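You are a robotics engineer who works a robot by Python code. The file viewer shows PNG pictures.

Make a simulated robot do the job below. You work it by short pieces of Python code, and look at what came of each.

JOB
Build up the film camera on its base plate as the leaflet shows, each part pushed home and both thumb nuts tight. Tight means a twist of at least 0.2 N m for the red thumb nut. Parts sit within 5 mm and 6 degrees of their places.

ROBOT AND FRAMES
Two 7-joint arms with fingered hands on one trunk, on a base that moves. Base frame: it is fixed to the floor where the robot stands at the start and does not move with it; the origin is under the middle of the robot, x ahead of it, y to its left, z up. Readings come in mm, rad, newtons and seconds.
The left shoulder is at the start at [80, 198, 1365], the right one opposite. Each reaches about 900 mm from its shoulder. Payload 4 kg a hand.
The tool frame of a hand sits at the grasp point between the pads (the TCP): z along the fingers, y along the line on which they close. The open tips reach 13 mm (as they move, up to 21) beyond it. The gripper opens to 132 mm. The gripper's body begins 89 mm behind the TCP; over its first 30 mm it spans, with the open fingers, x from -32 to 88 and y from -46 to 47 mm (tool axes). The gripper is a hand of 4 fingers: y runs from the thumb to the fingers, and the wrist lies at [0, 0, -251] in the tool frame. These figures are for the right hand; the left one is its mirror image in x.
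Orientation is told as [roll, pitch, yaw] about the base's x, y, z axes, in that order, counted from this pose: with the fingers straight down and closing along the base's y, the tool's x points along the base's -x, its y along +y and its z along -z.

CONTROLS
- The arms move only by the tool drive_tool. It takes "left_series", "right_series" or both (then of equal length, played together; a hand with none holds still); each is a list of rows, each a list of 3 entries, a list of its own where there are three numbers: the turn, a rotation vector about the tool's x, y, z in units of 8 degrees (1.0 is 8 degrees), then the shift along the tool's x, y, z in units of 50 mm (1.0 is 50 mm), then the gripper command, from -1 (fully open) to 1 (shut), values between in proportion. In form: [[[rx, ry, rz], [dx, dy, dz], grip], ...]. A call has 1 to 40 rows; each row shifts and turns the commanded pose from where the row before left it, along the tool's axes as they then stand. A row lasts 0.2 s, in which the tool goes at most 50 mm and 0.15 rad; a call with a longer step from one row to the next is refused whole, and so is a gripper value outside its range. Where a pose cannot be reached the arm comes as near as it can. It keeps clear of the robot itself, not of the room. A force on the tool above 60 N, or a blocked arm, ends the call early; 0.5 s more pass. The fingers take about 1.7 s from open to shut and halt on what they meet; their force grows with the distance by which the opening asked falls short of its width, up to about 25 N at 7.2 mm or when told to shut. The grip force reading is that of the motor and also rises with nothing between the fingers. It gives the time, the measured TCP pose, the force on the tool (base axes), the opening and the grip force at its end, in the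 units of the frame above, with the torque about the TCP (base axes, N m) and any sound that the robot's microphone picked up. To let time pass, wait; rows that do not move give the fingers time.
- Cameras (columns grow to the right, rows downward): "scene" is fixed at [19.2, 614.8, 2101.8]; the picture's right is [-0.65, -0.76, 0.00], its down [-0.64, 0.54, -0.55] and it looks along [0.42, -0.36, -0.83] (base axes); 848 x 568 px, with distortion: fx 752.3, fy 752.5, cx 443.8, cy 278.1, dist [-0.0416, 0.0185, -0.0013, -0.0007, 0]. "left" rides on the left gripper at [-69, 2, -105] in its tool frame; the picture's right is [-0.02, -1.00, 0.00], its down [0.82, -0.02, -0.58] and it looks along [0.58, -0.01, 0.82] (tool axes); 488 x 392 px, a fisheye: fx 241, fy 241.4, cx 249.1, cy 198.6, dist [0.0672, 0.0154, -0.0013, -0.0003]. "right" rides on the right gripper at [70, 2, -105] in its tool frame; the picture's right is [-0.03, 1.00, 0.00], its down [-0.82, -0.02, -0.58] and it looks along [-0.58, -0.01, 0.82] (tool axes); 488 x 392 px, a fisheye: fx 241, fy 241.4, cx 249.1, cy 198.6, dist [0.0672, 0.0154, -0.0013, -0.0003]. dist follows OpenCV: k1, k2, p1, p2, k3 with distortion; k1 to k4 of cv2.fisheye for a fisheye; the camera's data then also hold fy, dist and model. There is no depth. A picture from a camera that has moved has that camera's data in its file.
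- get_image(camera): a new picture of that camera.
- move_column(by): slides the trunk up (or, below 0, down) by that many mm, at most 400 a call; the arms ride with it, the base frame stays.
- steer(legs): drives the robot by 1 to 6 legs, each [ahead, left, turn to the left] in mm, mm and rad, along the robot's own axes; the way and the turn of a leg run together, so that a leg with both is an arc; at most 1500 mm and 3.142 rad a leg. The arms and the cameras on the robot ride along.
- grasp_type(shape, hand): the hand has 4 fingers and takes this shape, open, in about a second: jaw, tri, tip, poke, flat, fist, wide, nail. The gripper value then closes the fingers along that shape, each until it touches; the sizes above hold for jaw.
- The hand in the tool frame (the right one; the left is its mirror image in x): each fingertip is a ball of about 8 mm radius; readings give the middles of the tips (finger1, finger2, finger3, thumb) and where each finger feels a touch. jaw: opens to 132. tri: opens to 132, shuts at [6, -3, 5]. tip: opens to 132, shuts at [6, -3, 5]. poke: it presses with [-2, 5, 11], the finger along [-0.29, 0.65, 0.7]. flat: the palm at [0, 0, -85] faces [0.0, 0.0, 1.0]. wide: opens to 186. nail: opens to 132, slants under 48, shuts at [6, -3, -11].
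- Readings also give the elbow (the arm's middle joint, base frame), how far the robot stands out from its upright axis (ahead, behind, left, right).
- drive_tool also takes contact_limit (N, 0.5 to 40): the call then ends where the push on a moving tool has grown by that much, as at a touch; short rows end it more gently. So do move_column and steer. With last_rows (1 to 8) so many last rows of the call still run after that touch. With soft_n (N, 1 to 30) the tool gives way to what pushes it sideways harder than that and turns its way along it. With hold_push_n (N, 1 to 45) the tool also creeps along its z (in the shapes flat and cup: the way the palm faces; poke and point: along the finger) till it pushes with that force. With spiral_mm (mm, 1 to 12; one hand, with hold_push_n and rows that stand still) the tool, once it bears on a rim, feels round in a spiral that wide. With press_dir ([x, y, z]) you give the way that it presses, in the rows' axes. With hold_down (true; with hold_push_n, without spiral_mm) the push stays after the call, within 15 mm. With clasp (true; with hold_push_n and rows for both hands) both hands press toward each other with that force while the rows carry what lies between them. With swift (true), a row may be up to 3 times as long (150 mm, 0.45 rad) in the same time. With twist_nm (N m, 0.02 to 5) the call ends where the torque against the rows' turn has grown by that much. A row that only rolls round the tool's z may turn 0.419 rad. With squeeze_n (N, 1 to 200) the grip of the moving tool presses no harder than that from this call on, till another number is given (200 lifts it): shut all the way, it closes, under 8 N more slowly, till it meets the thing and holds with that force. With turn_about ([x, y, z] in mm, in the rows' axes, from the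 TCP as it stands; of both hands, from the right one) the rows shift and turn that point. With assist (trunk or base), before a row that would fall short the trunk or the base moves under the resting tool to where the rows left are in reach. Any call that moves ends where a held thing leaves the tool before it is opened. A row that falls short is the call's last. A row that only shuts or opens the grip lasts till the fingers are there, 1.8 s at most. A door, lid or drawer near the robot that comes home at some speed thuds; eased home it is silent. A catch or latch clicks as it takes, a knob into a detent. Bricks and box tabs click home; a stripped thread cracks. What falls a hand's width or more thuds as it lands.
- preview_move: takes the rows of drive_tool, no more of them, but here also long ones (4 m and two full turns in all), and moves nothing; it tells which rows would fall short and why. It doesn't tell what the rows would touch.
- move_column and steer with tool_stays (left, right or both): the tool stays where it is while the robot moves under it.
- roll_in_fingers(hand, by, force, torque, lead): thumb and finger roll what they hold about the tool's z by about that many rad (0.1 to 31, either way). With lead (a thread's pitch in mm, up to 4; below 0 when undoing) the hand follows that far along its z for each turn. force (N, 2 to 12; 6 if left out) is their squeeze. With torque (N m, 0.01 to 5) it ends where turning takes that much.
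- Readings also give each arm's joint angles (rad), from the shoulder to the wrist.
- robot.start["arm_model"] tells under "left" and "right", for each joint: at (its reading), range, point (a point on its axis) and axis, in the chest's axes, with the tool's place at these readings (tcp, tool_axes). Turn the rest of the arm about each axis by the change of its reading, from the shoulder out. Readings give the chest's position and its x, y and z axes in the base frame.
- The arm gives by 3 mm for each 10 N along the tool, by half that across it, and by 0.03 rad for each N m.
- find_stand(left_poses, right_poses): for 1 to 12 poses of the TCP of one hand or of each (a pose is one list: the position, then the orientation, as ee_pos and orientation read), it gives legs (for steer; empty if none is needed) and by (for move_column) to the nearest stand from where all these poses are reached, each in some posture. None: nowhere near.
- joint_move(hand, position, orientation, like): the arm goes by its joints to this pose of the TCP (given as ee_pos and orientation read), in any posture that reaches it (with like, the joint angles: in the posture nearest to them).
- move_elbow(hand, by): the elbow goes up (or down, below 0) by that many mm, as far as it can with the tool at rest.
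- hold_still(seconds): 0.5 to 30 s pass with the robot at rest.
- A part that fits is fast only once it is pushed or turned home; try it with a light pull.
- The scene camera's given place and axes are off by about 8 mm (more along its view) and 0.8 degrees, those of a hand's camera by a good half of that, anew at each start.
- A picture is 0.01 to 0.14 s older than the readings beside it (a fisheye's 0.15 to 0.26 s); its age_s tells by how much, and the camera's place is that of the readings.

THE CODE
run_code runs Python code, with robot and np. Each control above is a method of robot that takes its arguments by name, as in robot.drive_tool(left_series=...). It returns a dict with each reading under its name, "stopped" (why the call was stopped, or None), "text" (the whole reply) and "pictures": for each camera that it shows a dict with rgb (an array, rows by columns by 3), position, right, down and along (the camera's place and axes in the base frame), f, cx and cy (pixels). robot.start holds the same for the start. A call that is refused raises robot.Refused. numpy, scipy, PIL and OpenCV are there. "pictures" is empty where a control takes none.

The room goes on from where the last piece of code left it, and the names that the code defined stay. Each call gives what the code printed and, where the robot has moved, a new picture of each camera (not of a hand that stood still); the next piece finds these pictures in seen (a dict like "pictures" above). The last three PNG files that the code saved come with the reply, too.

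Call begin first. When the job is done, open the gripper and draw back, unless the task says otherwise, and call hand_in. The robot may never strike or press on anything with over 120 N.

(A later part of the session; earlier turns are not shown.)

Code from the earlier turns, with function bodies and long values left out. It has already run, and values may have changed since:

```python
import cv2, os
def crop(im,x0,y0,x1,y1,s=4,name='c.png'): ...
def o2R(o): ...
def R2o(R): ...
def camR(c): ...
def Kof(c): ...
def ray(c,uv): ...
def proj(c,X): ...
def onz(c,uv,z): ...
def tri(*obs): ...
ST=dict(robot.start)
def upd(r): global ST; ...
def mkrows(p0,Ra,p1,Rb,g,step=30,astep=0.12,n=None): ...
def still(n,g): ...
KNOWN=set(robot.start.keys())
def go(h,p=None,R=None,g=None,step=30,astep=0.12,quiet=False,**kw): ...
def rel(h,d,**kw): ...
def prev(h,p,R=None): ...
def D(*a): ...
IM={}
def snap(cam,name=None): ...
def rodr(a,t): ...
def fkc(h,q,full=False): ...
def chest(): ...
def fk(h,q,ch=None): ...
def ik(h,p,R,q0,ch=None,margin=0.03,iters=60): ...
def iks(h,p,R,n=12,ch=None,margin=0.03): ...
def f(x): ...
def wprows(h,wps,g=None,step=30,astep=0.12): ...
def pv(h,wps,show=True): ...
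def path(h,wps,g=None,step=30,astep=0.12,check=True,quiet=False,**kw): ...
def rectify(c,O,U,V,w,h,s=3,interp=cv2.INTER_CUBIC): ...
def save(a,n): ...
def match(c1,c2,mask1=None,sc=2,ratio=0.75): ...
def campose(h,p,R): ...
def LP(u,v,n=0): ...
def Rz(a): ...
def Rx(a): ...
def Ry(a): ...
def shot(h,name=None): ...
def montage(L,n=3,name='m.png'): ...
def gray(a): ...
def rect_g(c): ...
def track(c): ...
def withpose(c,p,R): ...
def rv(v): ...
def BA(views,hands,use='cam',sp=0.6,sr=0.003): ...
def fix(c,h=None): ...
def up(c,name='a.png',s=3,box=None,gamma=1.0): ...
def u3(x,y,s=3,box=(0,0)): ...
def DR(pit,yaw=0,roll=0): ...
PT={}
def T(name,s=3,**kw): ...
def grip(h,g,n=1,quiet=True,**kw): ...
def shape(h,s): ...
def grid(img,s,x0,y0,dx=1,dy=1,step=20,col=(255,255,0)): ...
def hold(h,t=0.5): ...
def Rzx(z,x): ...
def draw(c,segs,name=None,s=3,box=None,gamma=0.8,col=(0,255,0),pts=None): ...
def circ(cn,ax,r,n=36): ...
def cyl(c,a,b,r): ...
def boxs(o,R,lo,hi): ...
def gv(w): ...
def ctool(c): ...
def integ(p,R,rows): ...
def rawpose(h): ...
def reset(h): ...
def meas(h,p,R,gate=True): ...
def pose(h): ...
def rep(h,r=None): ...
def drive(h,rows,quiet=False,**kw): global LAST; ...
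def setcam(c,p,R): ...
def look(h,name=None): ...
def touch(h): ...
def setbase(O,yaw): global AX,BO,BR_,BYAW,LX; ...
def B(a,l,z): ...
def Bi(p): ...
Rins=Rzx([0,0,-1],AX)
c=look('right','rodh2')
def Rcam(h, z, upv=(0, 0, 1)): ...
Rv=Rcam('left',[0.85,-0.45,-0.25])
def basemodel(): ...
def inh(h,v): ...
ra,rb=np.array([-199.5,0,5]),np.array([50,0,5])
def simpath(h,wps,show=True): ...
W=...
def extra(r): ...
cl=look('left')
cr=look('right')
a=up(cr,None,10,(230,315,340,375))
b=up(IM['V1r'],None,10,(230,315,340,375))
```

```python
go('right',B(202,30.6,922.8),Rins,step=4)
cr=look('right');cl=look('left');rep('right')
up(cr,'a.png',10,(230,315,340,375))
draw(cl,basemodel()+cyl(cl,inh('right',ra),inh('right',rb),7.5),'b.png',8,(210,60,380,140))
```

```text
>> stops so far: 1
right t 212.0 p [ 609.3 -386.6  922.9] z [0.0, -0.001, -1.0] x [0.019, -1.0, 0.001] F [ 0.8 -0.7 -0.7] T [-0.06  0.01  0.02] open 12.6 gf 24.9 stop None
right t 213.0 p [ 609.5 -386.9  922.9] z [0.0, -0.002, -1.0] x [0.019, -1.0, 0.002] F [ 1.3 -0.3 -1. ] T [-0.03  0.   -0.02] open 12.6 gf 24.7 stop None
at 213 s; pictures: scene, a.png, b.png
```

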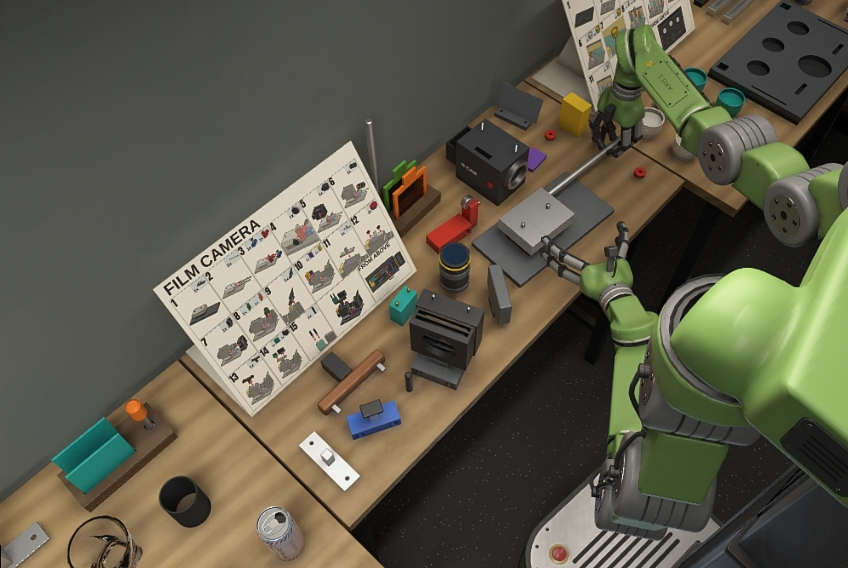

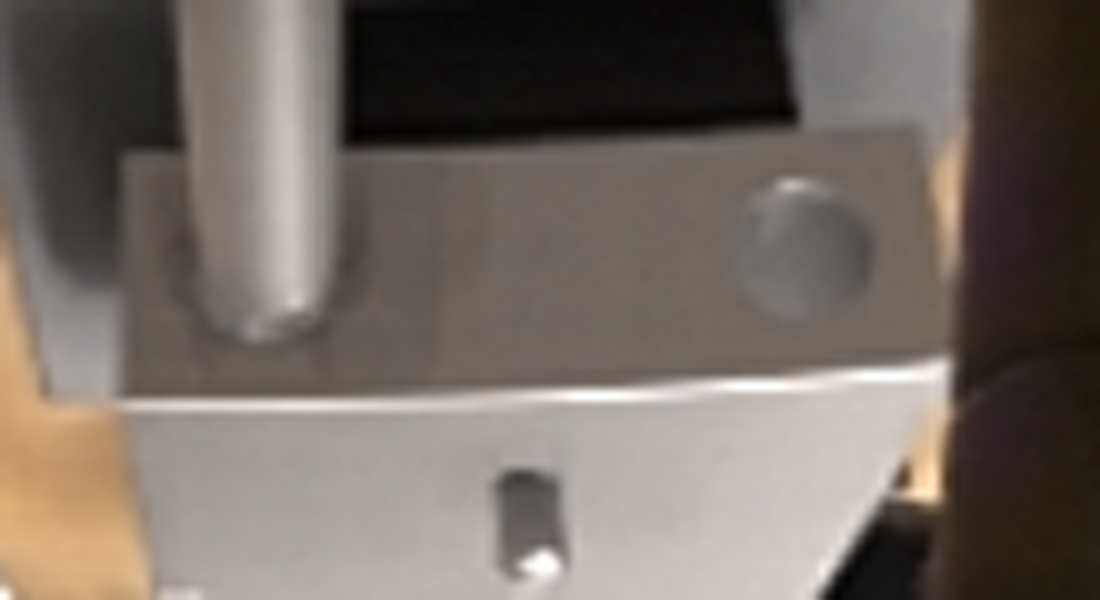

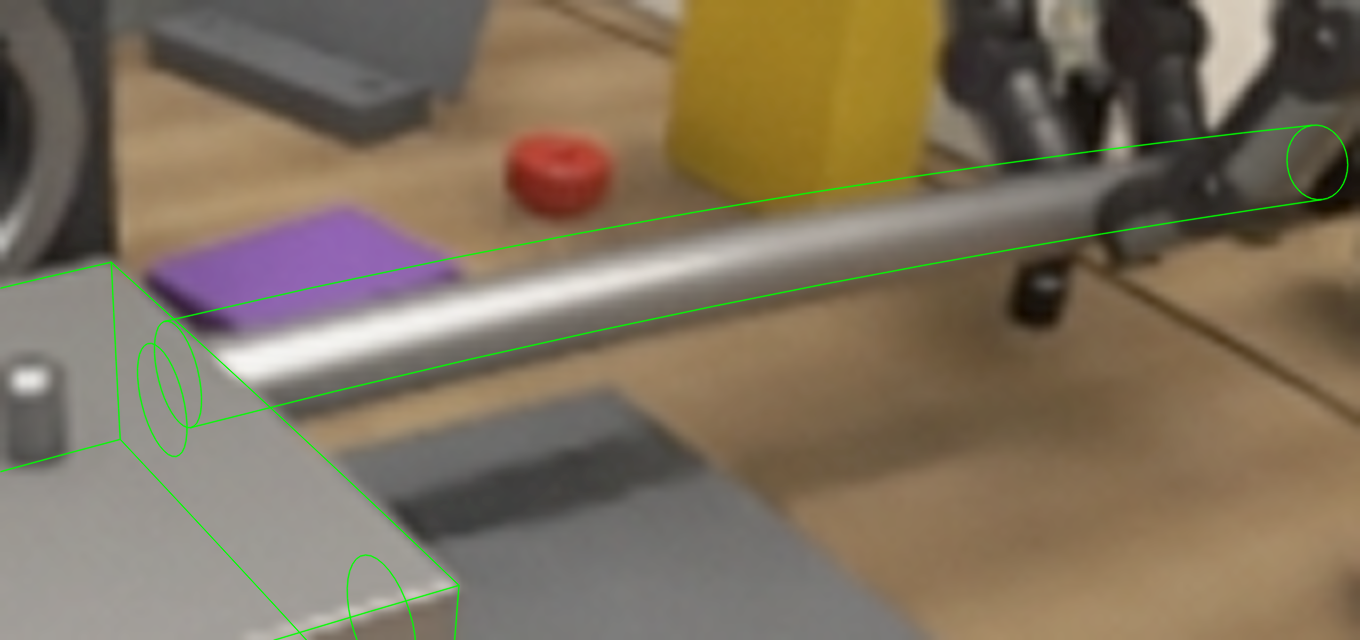

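```python
def mf(h):
    hold(h);print('meanF',np.array(ST[h+'_mean force']),'T',np.array(ST[h+'_wrist_torque']),'B',np.round(Bi(pose(h)[0]),1))
    return np.array(ST[h+'_mean force'])
go('right',B(175,30.9,922.8),Rins,step=3,contact_limit=5);mf('right')
```

```text
>> stops so far: 1
right t 215.3 p [ 609.2 -360.   922.8] z [-0.001, 0.001, -1.0] x [0.018, -1.0, -0.001] F [-0.5  0.4 -1. ] T [ 0.   -0.01 -0.01] open 12.6 gf 25.2 stop None
meanF [-0.09 -0.28 -1.14] T [-0.02 -0.02 -0.03] B [175.3  30.7 922.8]
at 216 s; pictures: scene, right
```

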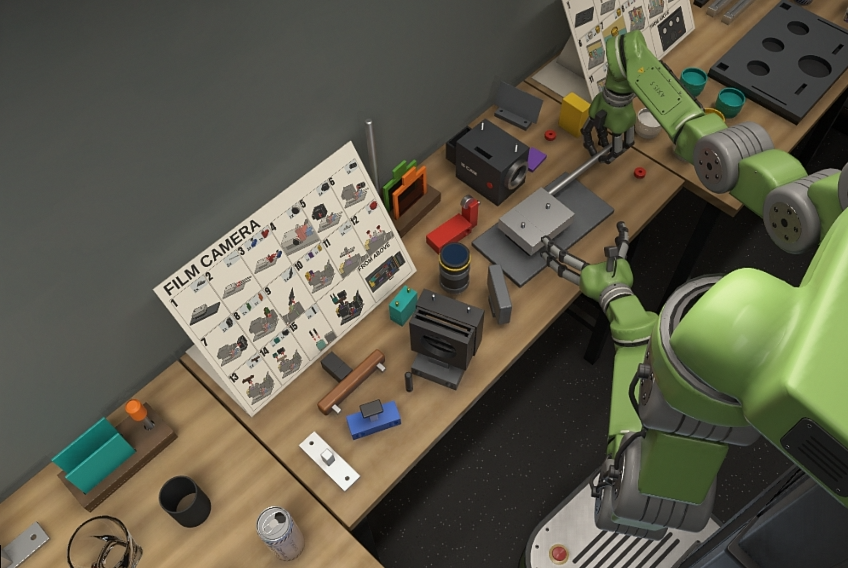

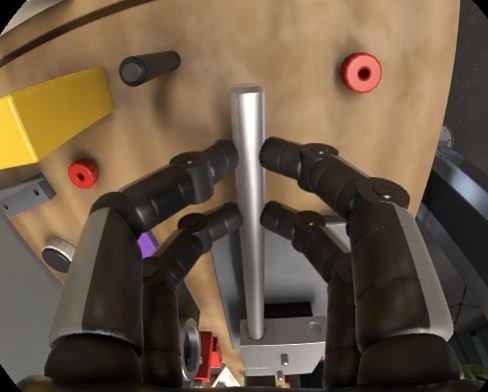

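```python
go('right',B(100,30.9,922.6),Rins,step=4,contact_limit=6);mf('right')
cl=look('left');draw(cl,basemodel(),'b.png',4,(100,60,380,220))
```

```text
>> stops so far: 1
   >> stopped in row 16 (right hand): the force on the tool changed by as much as was asked; the commanded pose now lies on the row's line, as far along as the tool got
right t 219.6 p [ 607.3 -305.7  922.6] z [-0.005, 0.003, -1.0] x [0.018, -1.0, -0.003] F [-0.8 -1.9 -0.7] T [-0.07 -0.03 -0.02] open 12.6 gf 24.8 stop stopped in row 16 (right hand): the force on the tool changed by as much as was asked; the commanded pose now lies on the row's line, as far along as the tool got
meanF [-0.08 -1.96 -0.41] T [-0.07  0.   -0.01] B [120.9  29.8 922.6]
at 221 s; pictures: scene, right, b.png
```

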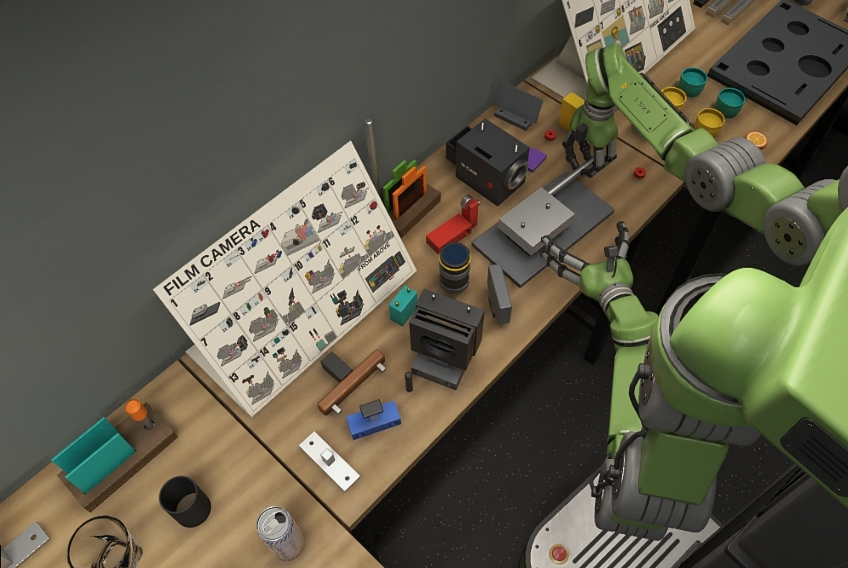

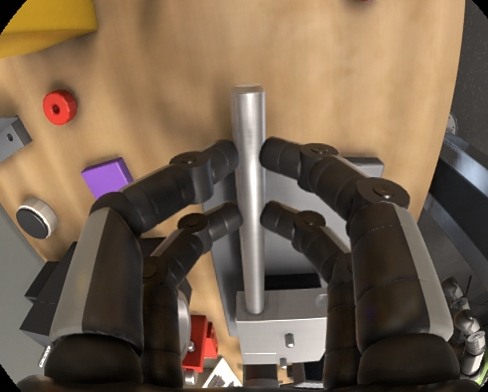

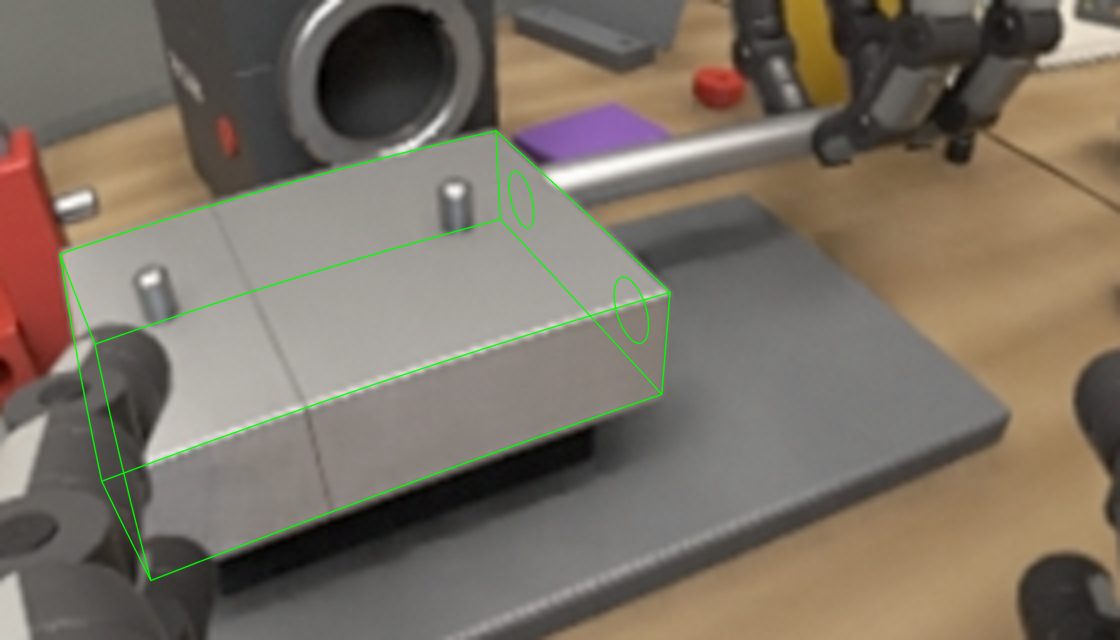

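```python
c0=cl
def shift(c0,c1,box):
    x0,y0,x1,y1=box;a=gray(c0['rgb'])[y0:y1,x0:x1].astype(np.float32);b=gray(c1['rgb'])[y0:y1,x0:x1].astype(np.float32)
    W_=np.eye(2,3,dtype=np.float32);cc,W_=cv2.findTransformECC(a,b,W_,cv2.MOTION_TRANSLATION);return W_[:,2]
for i in range(5):
    rel('right',-AX*1.0,quiet=True);F=mf('right');print(shift(c0,snap('left'),(150,100,250,200)))
    if abs(F[1])>14: break
```

```text
>> stops so far: 1
meanF [-0.23 -2.97 -0.59] T [-0.03  0.01 -0.02] B [120.5  29.8 922.5]
[-0.27 -0.16]
   >> stops so far: 1
meanF [-0.03 -3.97 -0.86] T [-0.08  0.   -0.05] B [120.   29.7 922.6]
[-0.27 -0.1 ]
   >> stops so far: 1
meanF [ 0.18 -5.75 -0.63] T [-0.04  0.03  0.04] B [119.6  29.7 922.6]
[-0.4  -0.13]
   >> stops so far: 1
meanF [ 0.02 -8.54 -1.63] T [-0.1  -0.01 -0.03] B [119.5  29.6 922.8]
[-0.77  0.1 ]
   >> stops so far: 1
meanF [-0.41 -9.97 -0.09] T [-0.1  -0.02  0.06] B [119.1  29.7 922.7]
[-0.93 -0.07]
at 225 s; pictures: scene
```

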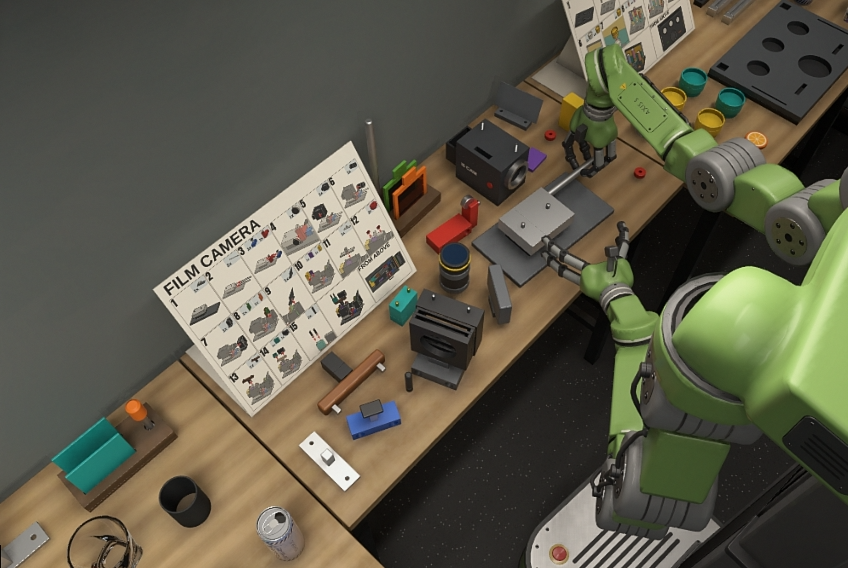

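```python
for i in range(4):
    rel('right',-AX*1.0,quiet=True);F=mf('right');c1=snap('left');print(shift(c0,c1,(150,100,250,200)),shift(c0,c1,(130,20,240,100)))
    if abs(F[1])>16: break
for i in range(7):
    rel('right',AX*2.0,quiet=True);F=mf('right');c1=snap('left');print(shift(c0,c1,(150,100,250,200)),shift(c0,c1,(130,20,240,100)))
    if F[1]>3: break
```

```text
>> stops so far: 1
meanF [ -1.65 -12.83  -1.07] T [-0.09 -0.01  0.01] B [118.8  29.8 922.7]
[-1.14  0.16] [-0.97  0.05]
   >> stops so far: 1
meanF [ -0.93 -15.34  -0.27] T [-0.06 -0.02  0.05] B [118.7  29.9 922.5]
[-1.21  0.01] [-0.99 -0.08]
   >> stops so far: 1
meanF [ -1.17 -15.05  -0.53] T [-0.08 -0.01  0.03] B [118.4  30.  922.4]
[-1.08  0.1 ] [-0.88 -0.1 ]
   >> stops so far: 1
meanF [ -0.74 -18.08   0.1 ] T [-0.04  0.    0.04] B [118.1  30.1 922.4]
[-1.34  0.01] [-1.15 -0.11]
   >> stops so far: 1
meanF [ -0.59 -15.83  -1.76] T [-0.11  0.    0.02] B [119.9  30.  922.5]
[-1.02 -0.02] [-0.85 -0.13]
   >> stops so far: 1
meanF [  0.11 -10.85  -1.56] T [-0.11 -0.01 -0.01] B [121.3  29.7 922.6]
[-0.49  0.04] [-0.42 -0.15]
   >> stops so far: 1
meanF [-0.01 -7.01 -0.92] T [-0.12 -0.01  0.02] B [122.1  29.7 922.6]
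[-0.24 -0.17] [-0.26 -0.18]
   >> stops so far: 1
meanF [-0.44 -3.77 -0.82] T [-0.06  0.02 -0.04] B [122.8  30.  922.4]
[ 0.04 -0.22] [ 0.01 -0.06]
   >> stops so far: 1
meanF [-0.05  0.02 -0.81] T [-0.03  0.   -0.03] B [123.3  29.9 922.5]
[ 0.25 -0.24] [0.17 0.  ]
   >> stops so far: 1
meanF [ 0.08  0.08 -0.84] T [-0.04 -0.01 -0.05] B [125.   30.2 922. ]
[ 0.27 -0.17] [0.16 0.01]
   >> stops so far: 1
meanF [-0.95  0.8  -1.4 ] T [-0.07  0.02 -0.03] B [125.7  30.5 922.3]
[ 0.53 -0.11] [0.37 0.06]
at 236 s; pictures: scene, right
```

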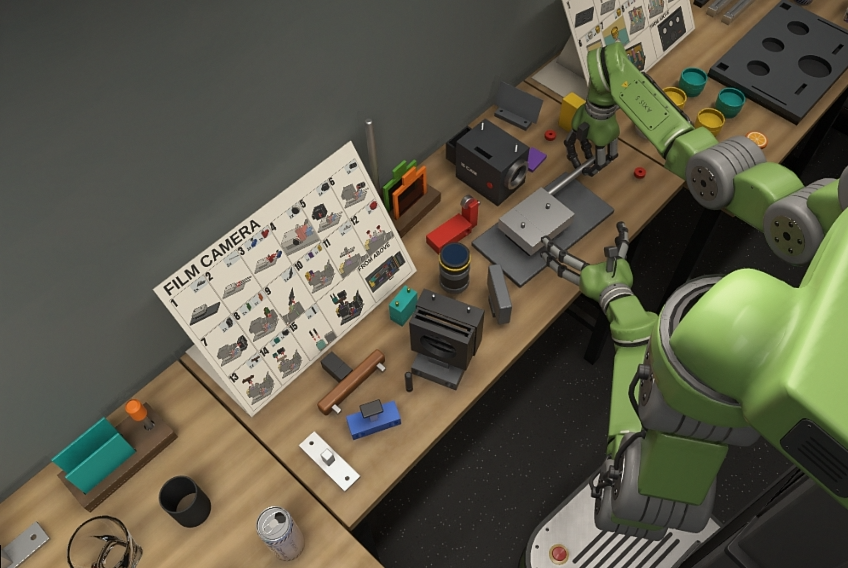

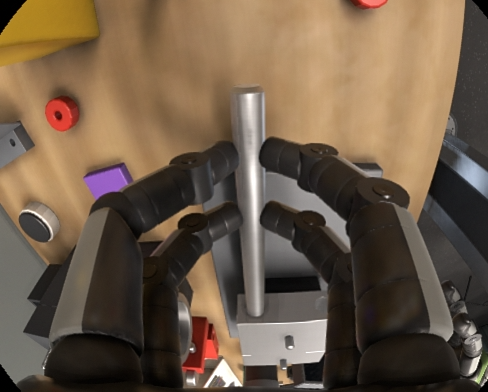

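```python
print(Bi(onz(IM['V1'],u3(133,712,5,(150,20)),929)),Bi(onz(IM['V1'],u3(17,460,5,(150,20)),929)))
for i in range(3):
    rel('right',AX*2.0,quiet=True);F=mf('right')
    if F[1]>3: break
cr=look('right');montage([up(IM['V1r'],None,4,(190,60,310,392)),up(cr,None,4,(190,60,310,392))],2)
```

```text
[-79.18 -45.83 929.  ] [-79.06  44.19 929.  ]
   >> stops so far: 1
meanF [ 0.13  0.02 -0.45] T [-0.02  0.01 -0.05] B [127.9  30.8 922.6]
   >> stops so far: 1
meanF [ 0.04  0.47 -0.86] T [-0.05 -0.02 -0.04] B [130.1  30.6 922.3]
   >> stops so far: 1
meanF [ 0.07  0.56 -0.57] T [-0.04  0.01 -0.01] B [132.   30.6 922.1]
at 240 s; pictures: scene, right, m.png
```

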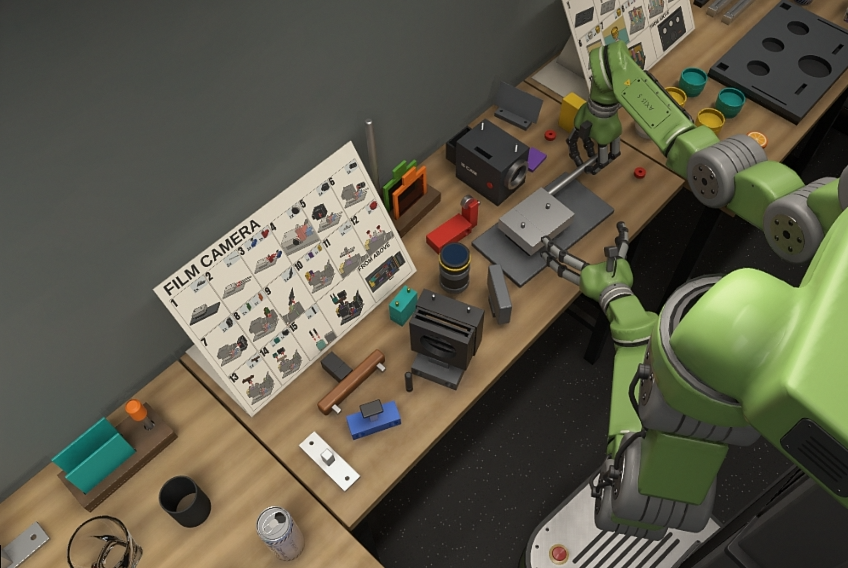

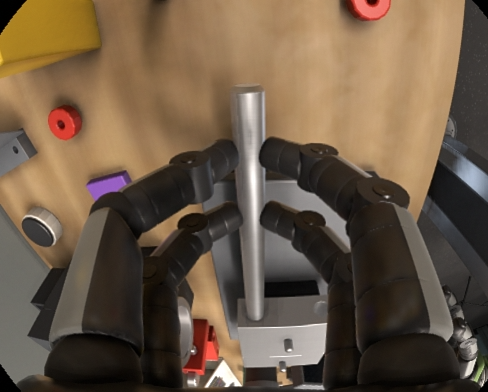

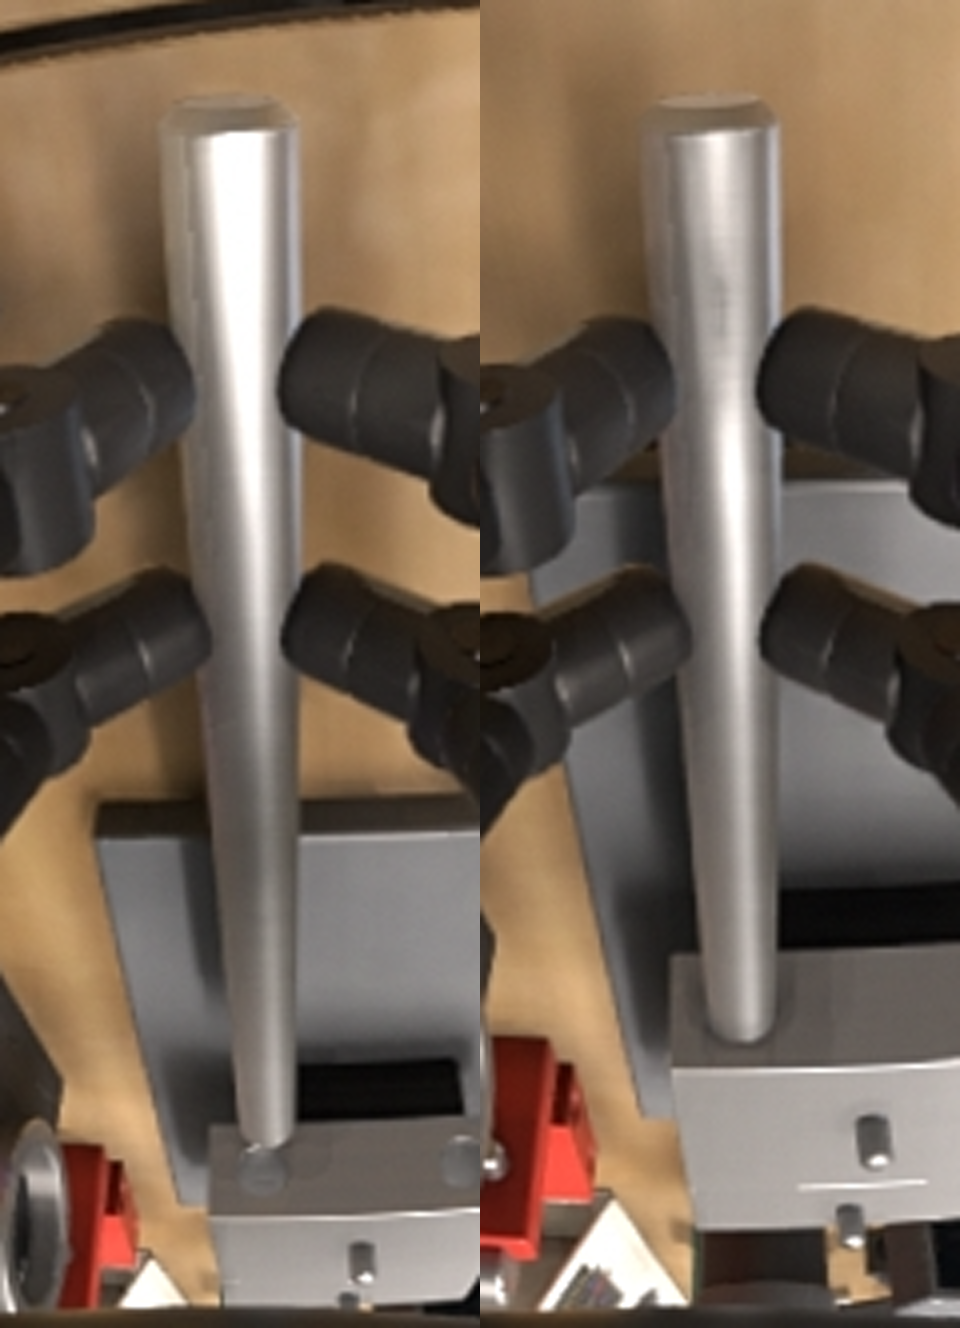

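```python
def extra(r):
    for l in r['text'].split('\n'):
        k=l.split(':')[0]
        if k not in KNOWN and l.strip() and 'joints allow' not in k and 'mean force' not in k and not k.endswith('_touch') and 'stops so far' not in k and not l.startswith('stopped in row'): print('   >>',l[:500])
go('right',B(115,30.6,922.2),Rins,step=3,contact_limit=6);mf('right')
grip('right',gv(36),n=2,quiet=False)
rel('right',[0,0,60],step=15)
cr=look('right','rod1in');cl=look('left','rod1inL')
def rodm(c,l,dz=0): return cyl(c,B(0,l,914.5),B(170,l,914.5+dz),7.5)
draw(cl,basemodel()+rodm(cl,30),'a.png',5,(150,20,440,220));draw(cr,basemodel()+rodm(cr,30),'b.png',3)
```

```text
right t 241.7 p [ 607.5 -304.2  922.6] z [0.008, -0.001, -1.0] x [0.02, -1.0, 0.001] F [-0.5 -1.8 -0.2] T [-0.07 -0.04  0.05] open 12.7 gf 25.0 stop stopped in row 6 (right hand): the force on the tool changed by as much as was asked; the commanded pose now lies on the row's line, as far along as the tool got
meanF [-0.72 -2.93 -0.46] T [-0.04 -0.01 -0.04] B [119.4  30.  922.6]
right t 243.7 p [ 607.  -303.4  922.8] z [0.005, 0.002, -1.0] x [0.019, -1.0, -0.002] F [-0.3  0.2 -0.2] T [0.02 0.01 0.01] open 35.1 gf 0.0 stop None
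right t 244.9 p [ 607.5 -303.3  982.8] z [0.004, -0.0, -1.0] x [0.02, -1.0, 0.0] F [-0.2 -0.3  0.2] T [ 0.   -0.01  0.01] open 35.1 gf 0.1 stop None
at 246 s; pictures: scene, right, a.png, b.png
```

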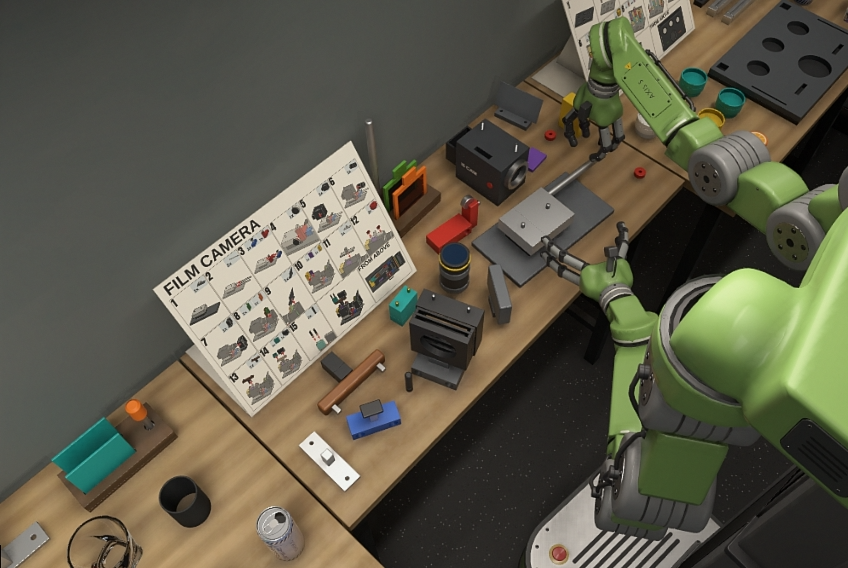

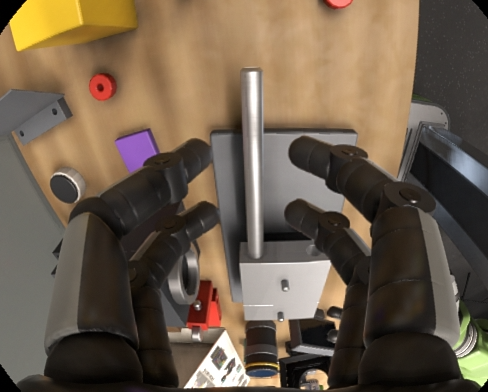

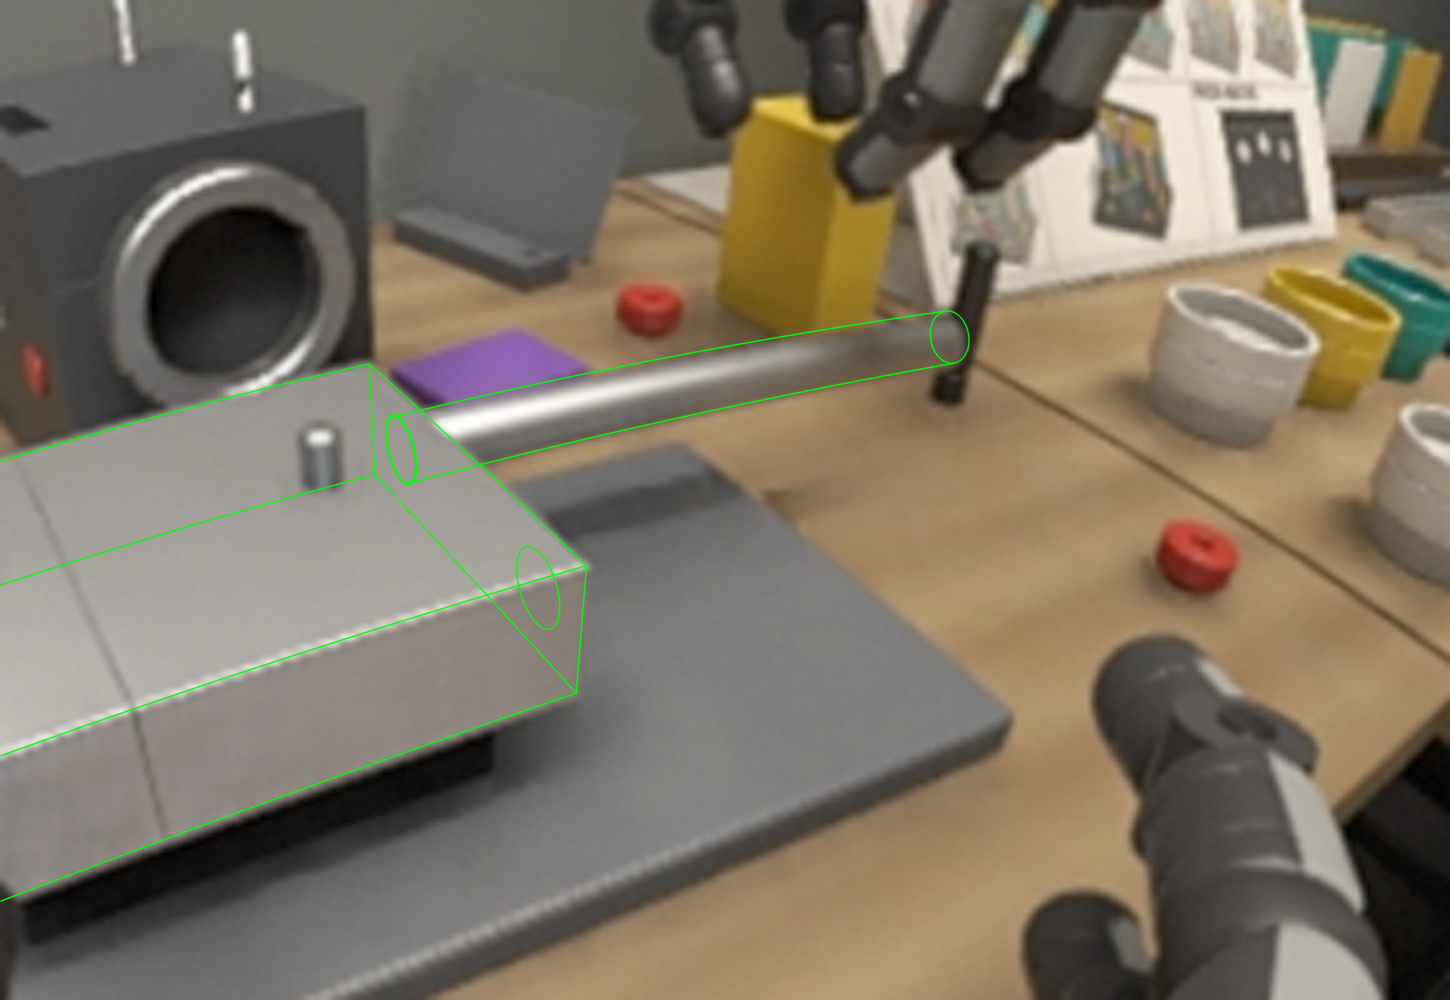

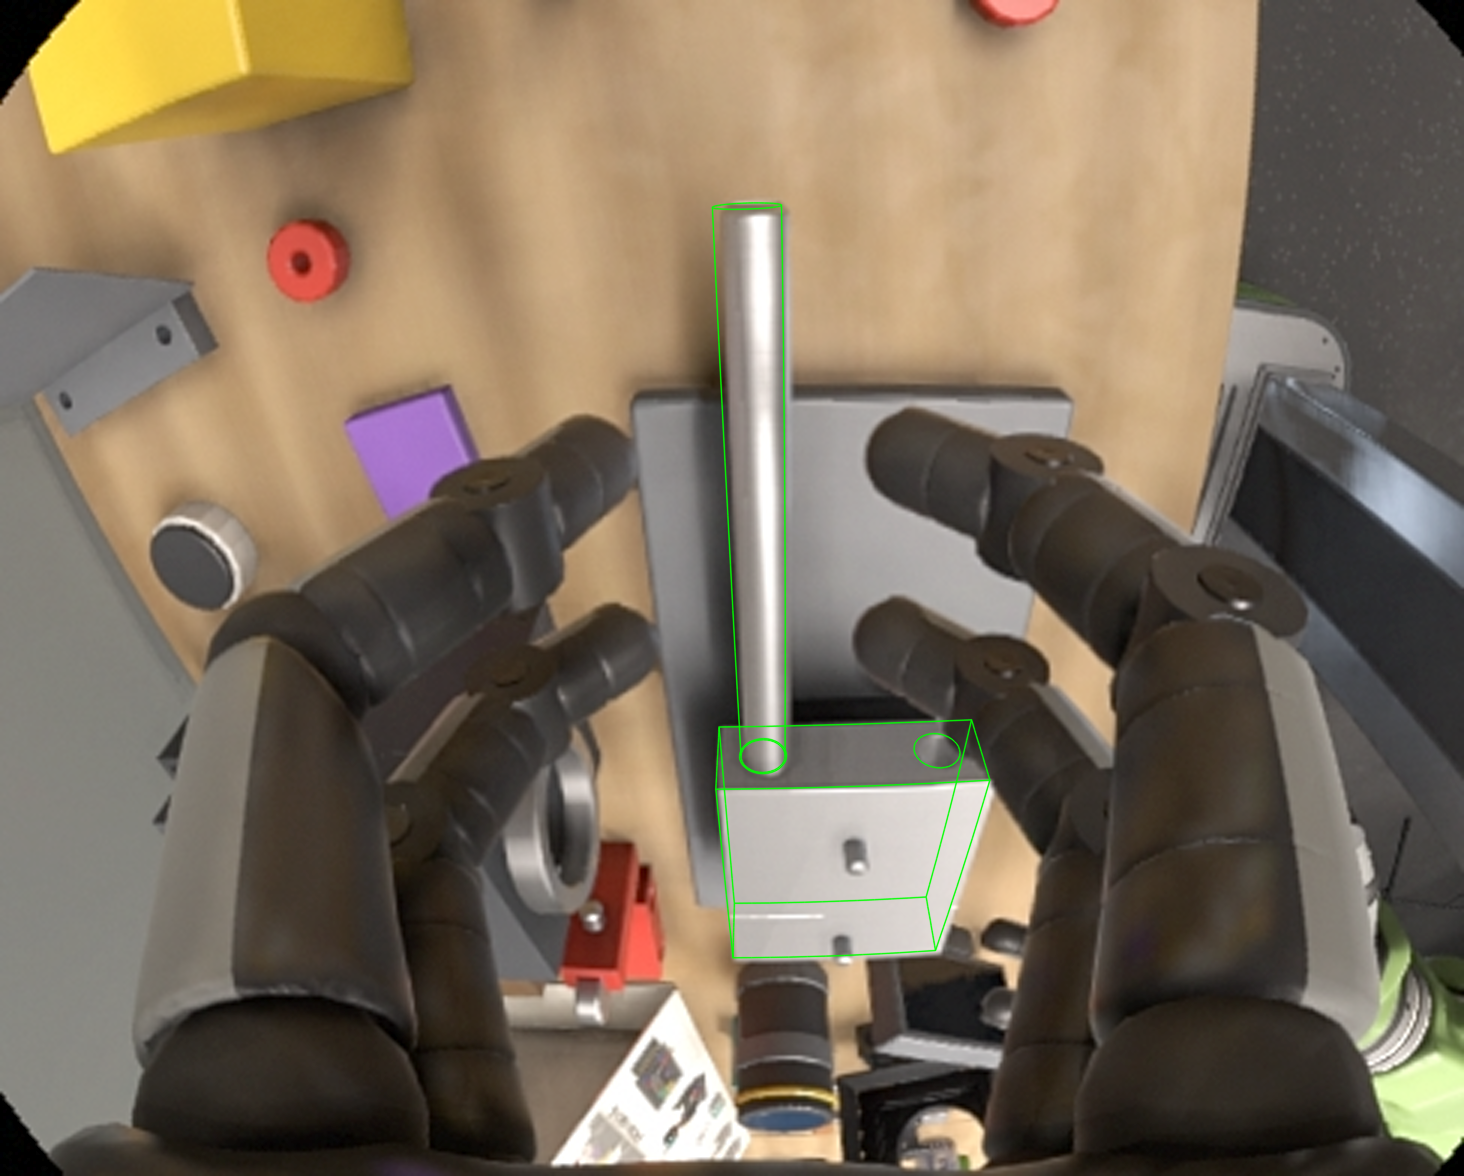

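```python
Rg=DR(-90,24);tg=np.array([836.9,68.1,1069.5])-Rg[:,2]*4.5
path('right',[((620,-300,1080),DR(0,-30)),((680,-200,1150),DR(-50,0)),((740,-20,1110),DR(-85,20)),(tg-Rg[:,2]*60,Rg)],g=gv(32))
go('right',tg-Rg[:,2]*25,Rg,step=12,contact_limit=4)
c=look('right');draw(c,cyl(c,PT['rodL'],PT['rodL']-[0,0,240],7.5),'a.png',3,pts=c['tp']+np.array(ST['right_fingertips'])@c['tR'].T)
```

```text
preview 22 ['right hand would fall short: row 18, 19, 20, 21, 22 (row 18: joint 5 at its end (1 is at the shoulder); short by 33.0 mm and 0.122 rad; the last pose is in reach with the trunk moved by -50.0 mm; with assist the robot looks for a place from which the rows are in reach)']
Traceback (most recent call last):
  File "code45", line 3, in <module>
    path('right',[((620,-300,1080),DR(0,-30)),((680,-200,1150),DR(-50,0)),((740,-20,1110),DR(-85,20)),(tg-Rg[:,2]*60,Rg)],g=gv(32))
    ~~~~^^^^^^^^^^^^^^^^^^^^^^^^^^^^^^^^^^^^^^^^^^^^^^^^^^^^^^^^^^^^^^^^^^^^^^^^^^^^^^^^^^^^^^^^^^^^^^^^^^^^^^^^^^^^^^^^^^^^^^^^^^^
  File "code7", line 18, in path
    if check and not pv(h,wps,False): raise RuntimeError('preview fails')
                                      ^^^^^^^^^^^^^^^^^^^^^^^^^^^^^^^^^^^
RuntimeError: preview fails
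at 246 s; pictures: scene
```

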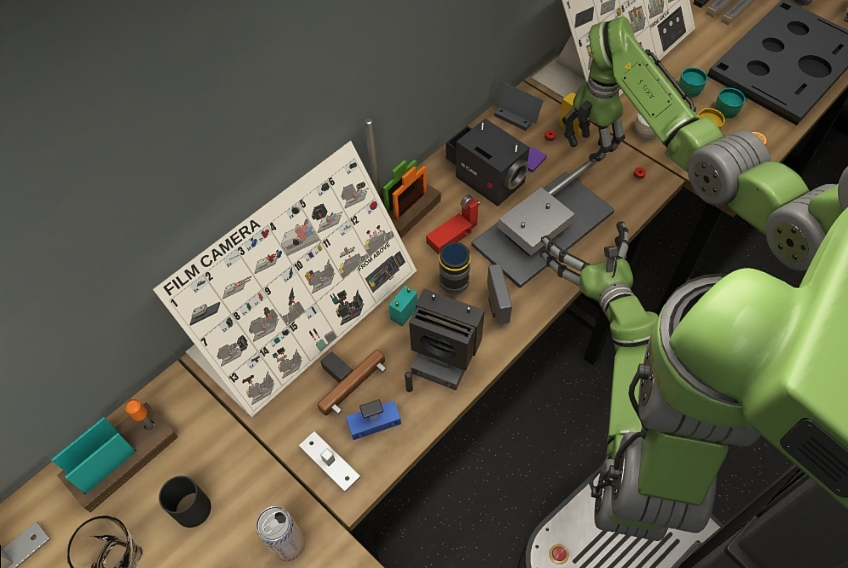

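```python
for yw in(24,18):
  Rg=DR(-90,yw);tg=np.array([836.9,68.1,1069.5])-Rg[:,2]*4.5
  W=[((620,-300,1080),DR(0,-30)),((680,-200,1150),DR(-50,0)),((740,-60,1110),DR(-70,0)),((780,-20,1080),DR(-90,4)),(tg-Rg[:,2]*60,Rg),(tg,Rg),(tg+[0,0,155],Rg)]
  pv('right',W);simpath('right',W)
```

```text
preview 31 ['right hand would fall short: row 22 (row 22: the arm would meet the other arm; short by 21.0 mm and 0.122 rad; another posture of the arm reaches the last pose; with assist the robot looks for a place from which the rows are in reach)']
q [ 0.19  0.47  1.06  0.31  2.29  2.32 -2.09] err 0.0 0.00 j3 [ 155. -212. 1258.] j4 [ 321. -244. 1286.] wrist [ 620. -300. 1331.]
q [ 0.   -0.19  1.2   1.12  2.72  1.48 -2.  ] err 0.0 0.00 j3 [  48. -198. 1243.] j4 [ 209. -199. 1183.] wrist [ 487. -200. 1312.]
q [-0.32 -0.02  0.81  1.05  2.46  0.81 -1.3 ] err 0.0 0.00 j3 [  77. -199. 1240.] j4 [ 215. -154. 1148.] wrist [ 504.  -60. 1196.]
q [-0.34  0.44 -0.03  1.16  1.49  0.32 -0.08] err 0.0 0.00 j3 [ 148. -174. 1256.] j4 [ 242. -140. 1116.] wrist [ 529.  -37. 1080.]
q [-0.29  0.59 -0.22  1.15  2.02 -0.17 -0.37] err 0.0 0.00 j3 [ 169. -172. 1268.] j4 [ 258. -146. 1123.] wrist [ 548.  -60. 1070.]
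q [-0.3   0.9  -0.21  0.58  2.83 -0.37 -1.09] err 1.6 0.01 j3 [ 206. -160. 1303.] j4 [ 334. -120. 1196.] wrist [ 603.  -37. 1071.]
q [-0.3   0.44  0.95  0.19  1.57 -0.14  0.06] err 0.0 0.00 j3 [ 148. -177. 1255.] j4 [ 312. -126. 1259.] wrist [ 603.  -36. 1225.]
preview 30 ['right hand would fall short: row 22 (row 22: the arm would meet the other arm; short by 21.0 mm and 0.122 rad; another posture of the arm reaches the last pose; with assist the robot looks for a place from which the rows are in reach)']
q [ 0.19  0.47  1.06  0.31  2.29  2.32 -2.09] err 0.0 0.00 j3 [ 155. -212. 1258.] j4 [ 321. -244. 1286.] wrist [ 620. -300. 1331.]
q [ 0.   -0.19  1.2   1.12  2.72  1.48 -2.  ] err 0.0 0.00 j3 [  48. -198. 1243.] j4 [ 209. -199. 1183.] wrist [ 487. -200. 1312.]
q [-0.32 -0.02  0.81  1.05  2.46  0.81 -1.3 ] err 0.0 0.00 j3 [  77. -199. 1240.] j4 [ 215. -154. 1148.] wrist [ 504.  -60. 1196.]
q [-0.34  0.44 -0.03  1.16  1.49  0.32 -0.08] err 0.0 0.00 j3 [ 148. -174. 1256.] j4 [ 242. -140. 1116.] wrist [ 529.  -37. 1080.]
q [-0.35  0.57 -0.21  1.16  0.61  0.08  0.92] err 0.0 0.00 j3 [ 165. -167. 1267.] j4 [ 253. -134. 1122.] wrist [ 537.  -29. 1070.]
q [-0.35  0.94 -0.27  0.58  0.02  0.37  1.37] err 0.0 0.00 j3 [ 208. -152. 1309.] j4 [ 332. -106. 1200.] wrist [ 594.  -11. 1070.]
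q [-0.36  0.92 -0.42  1.36  2.83  0.33 -1.44] err 1.9 0.02 j3 [ 205. -151. 1305.] j4 [ 308. -112. 1174.] wrist [ 592.   -5. 1223.]
at 246 s; pictures: scene
```

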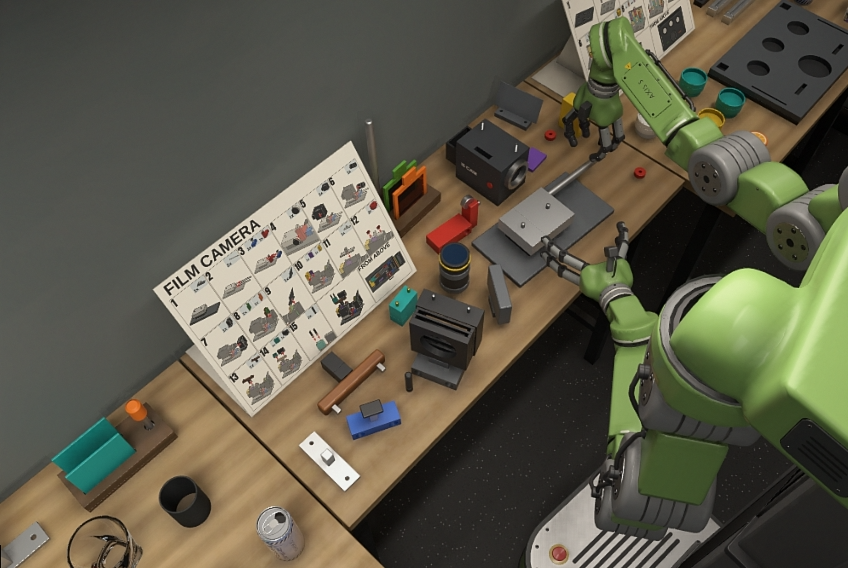

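```python
LOUT=[((500,-120,1010),Rv),((600,-20,1080),Rcam('left',[0.7,-0.45,-0.55])),((600,220,1110),Rcam('left',[0.5,-0.15,-0.85])),((540,430,1100),D(0,-25,10))]
path('left',LOUT,astep=0.1)
for yw in(24,18):
  Rg=DR(-90,yw);tg=np.array([836.9,68.1,1069.5])-Rg[:,2]*4.5
  W=[((620,-300,1080),DR(0,-30)),((680,-200,1150),DR(-50,0)),((740,-60,1110),DR(-70,0)),((780,-20,1080),DR(-90,4)),(tg-Rg[:,2]*60,Rg),(tg,Rg),(tg+[0,0,155],Rg)]
  pv('right',W)
```

```text
left t 252.2 p [ 538.7  429.4 1100.3] z [0.416, 0.074, -0.907] x [-0.893, -0.158, -0.422] F [ 0.4  0.  -0.2] T [-0.03 -0.01 -0.01] open 131.9 gf 0.0 stop None
preview 31 ['every row is in reach']
preview 30 ['every row is in reach']
at 252 s; pictures: scene, left
```

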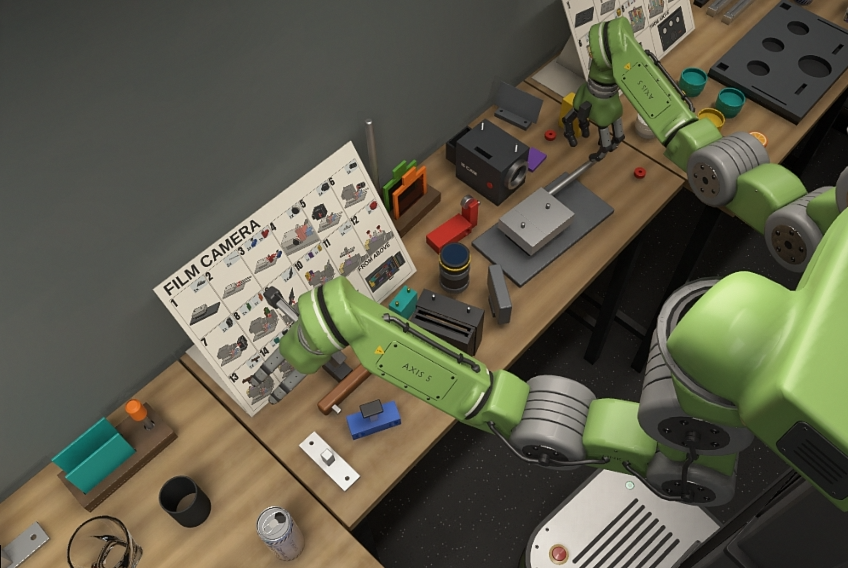

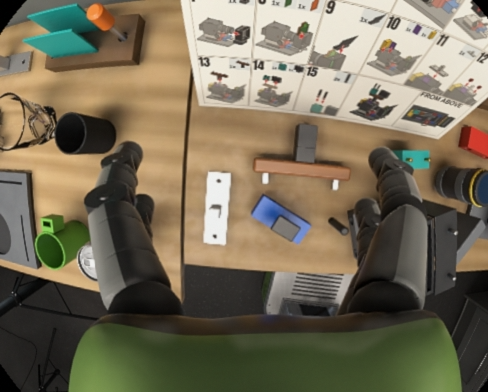

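```python
Rg=DR(-90,24);tg=np.array([836.9,68.1,1069.5])-Rg[:,2]*4.5
W=[((620,-300,1080),DR(0,-30)),((680,-200,1150),DR(-50,0)),((740,-60,1110),DR(-70,0)),((780,-20,1080),DR(-90,4)),(tg-Rg[:,2]*60,Rg,12)]
path('right',W,g=gv(32),astep=0.09)
print(ST['right_joint angles'])
if not ST['stopped']: go('right',tg-Rg[:,2]*25,Rg,step=8,contact_limit=4)
print(ST['right_joint angles'])
c=look('right');draw(c,cyl(c,PT['rodL'],PT['rodL']-[0,0,240],7.5),'a.png',3,pts=c['tp']+np.array(ST['right_fingertips'])@c['tR'].T)
pv('right',[(tg,Rg),(tg+[0,0,155],Rg),((740,-120,1225),DR(-85,0)),((660,-280,1170),DR(-35,-5)),((620,-350,1080),DR(0,-20)),(B(225,30,1030),Rins)])
```

```text
>> right hand out of reach, approached as far as the arm can: row 38 (row 38: the arm can't take that pose from this posture; short by 6.0 mm and 0.035 rad)
right t 260.8 p [ 779.    14.  1072.1] z [0.966, 0.258, -0.003] x [0.001, 0.007, 1.0] F [ 1.3  0.2 -0.2] T [ 0.    0.01 -0.01] open 31.3 gf 0.0 stop None
[-0.309, 0.517, -0.18, 1.211, 1.103, 0.059, 0.433]
right t 263.6 p [ 809.6   56.6 1069.4] z [0.913, 0.409, -0.002] x [0.002, -0.001, 1.0] F [ 0.6 -0.2 -0.2] T [-0.03  0.03  0.02] open 31.3 gf 0.1 stop None
[-0.293, 0.738, -0.248, 0.929, -0.761, 0.229, 2.213]
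preview 31 ['right hand would fall short: row 7, 29, 30, 31 (row 7: joint 4, 7 at its end (1 is at the shoulder); short by 11.0 mm and 0.017 rad; another posture of the arm reaches the last pose; with assist the robot looks for a place from which the rows are in reach)']
at 264 s; pictures: scene, right, a.png
```

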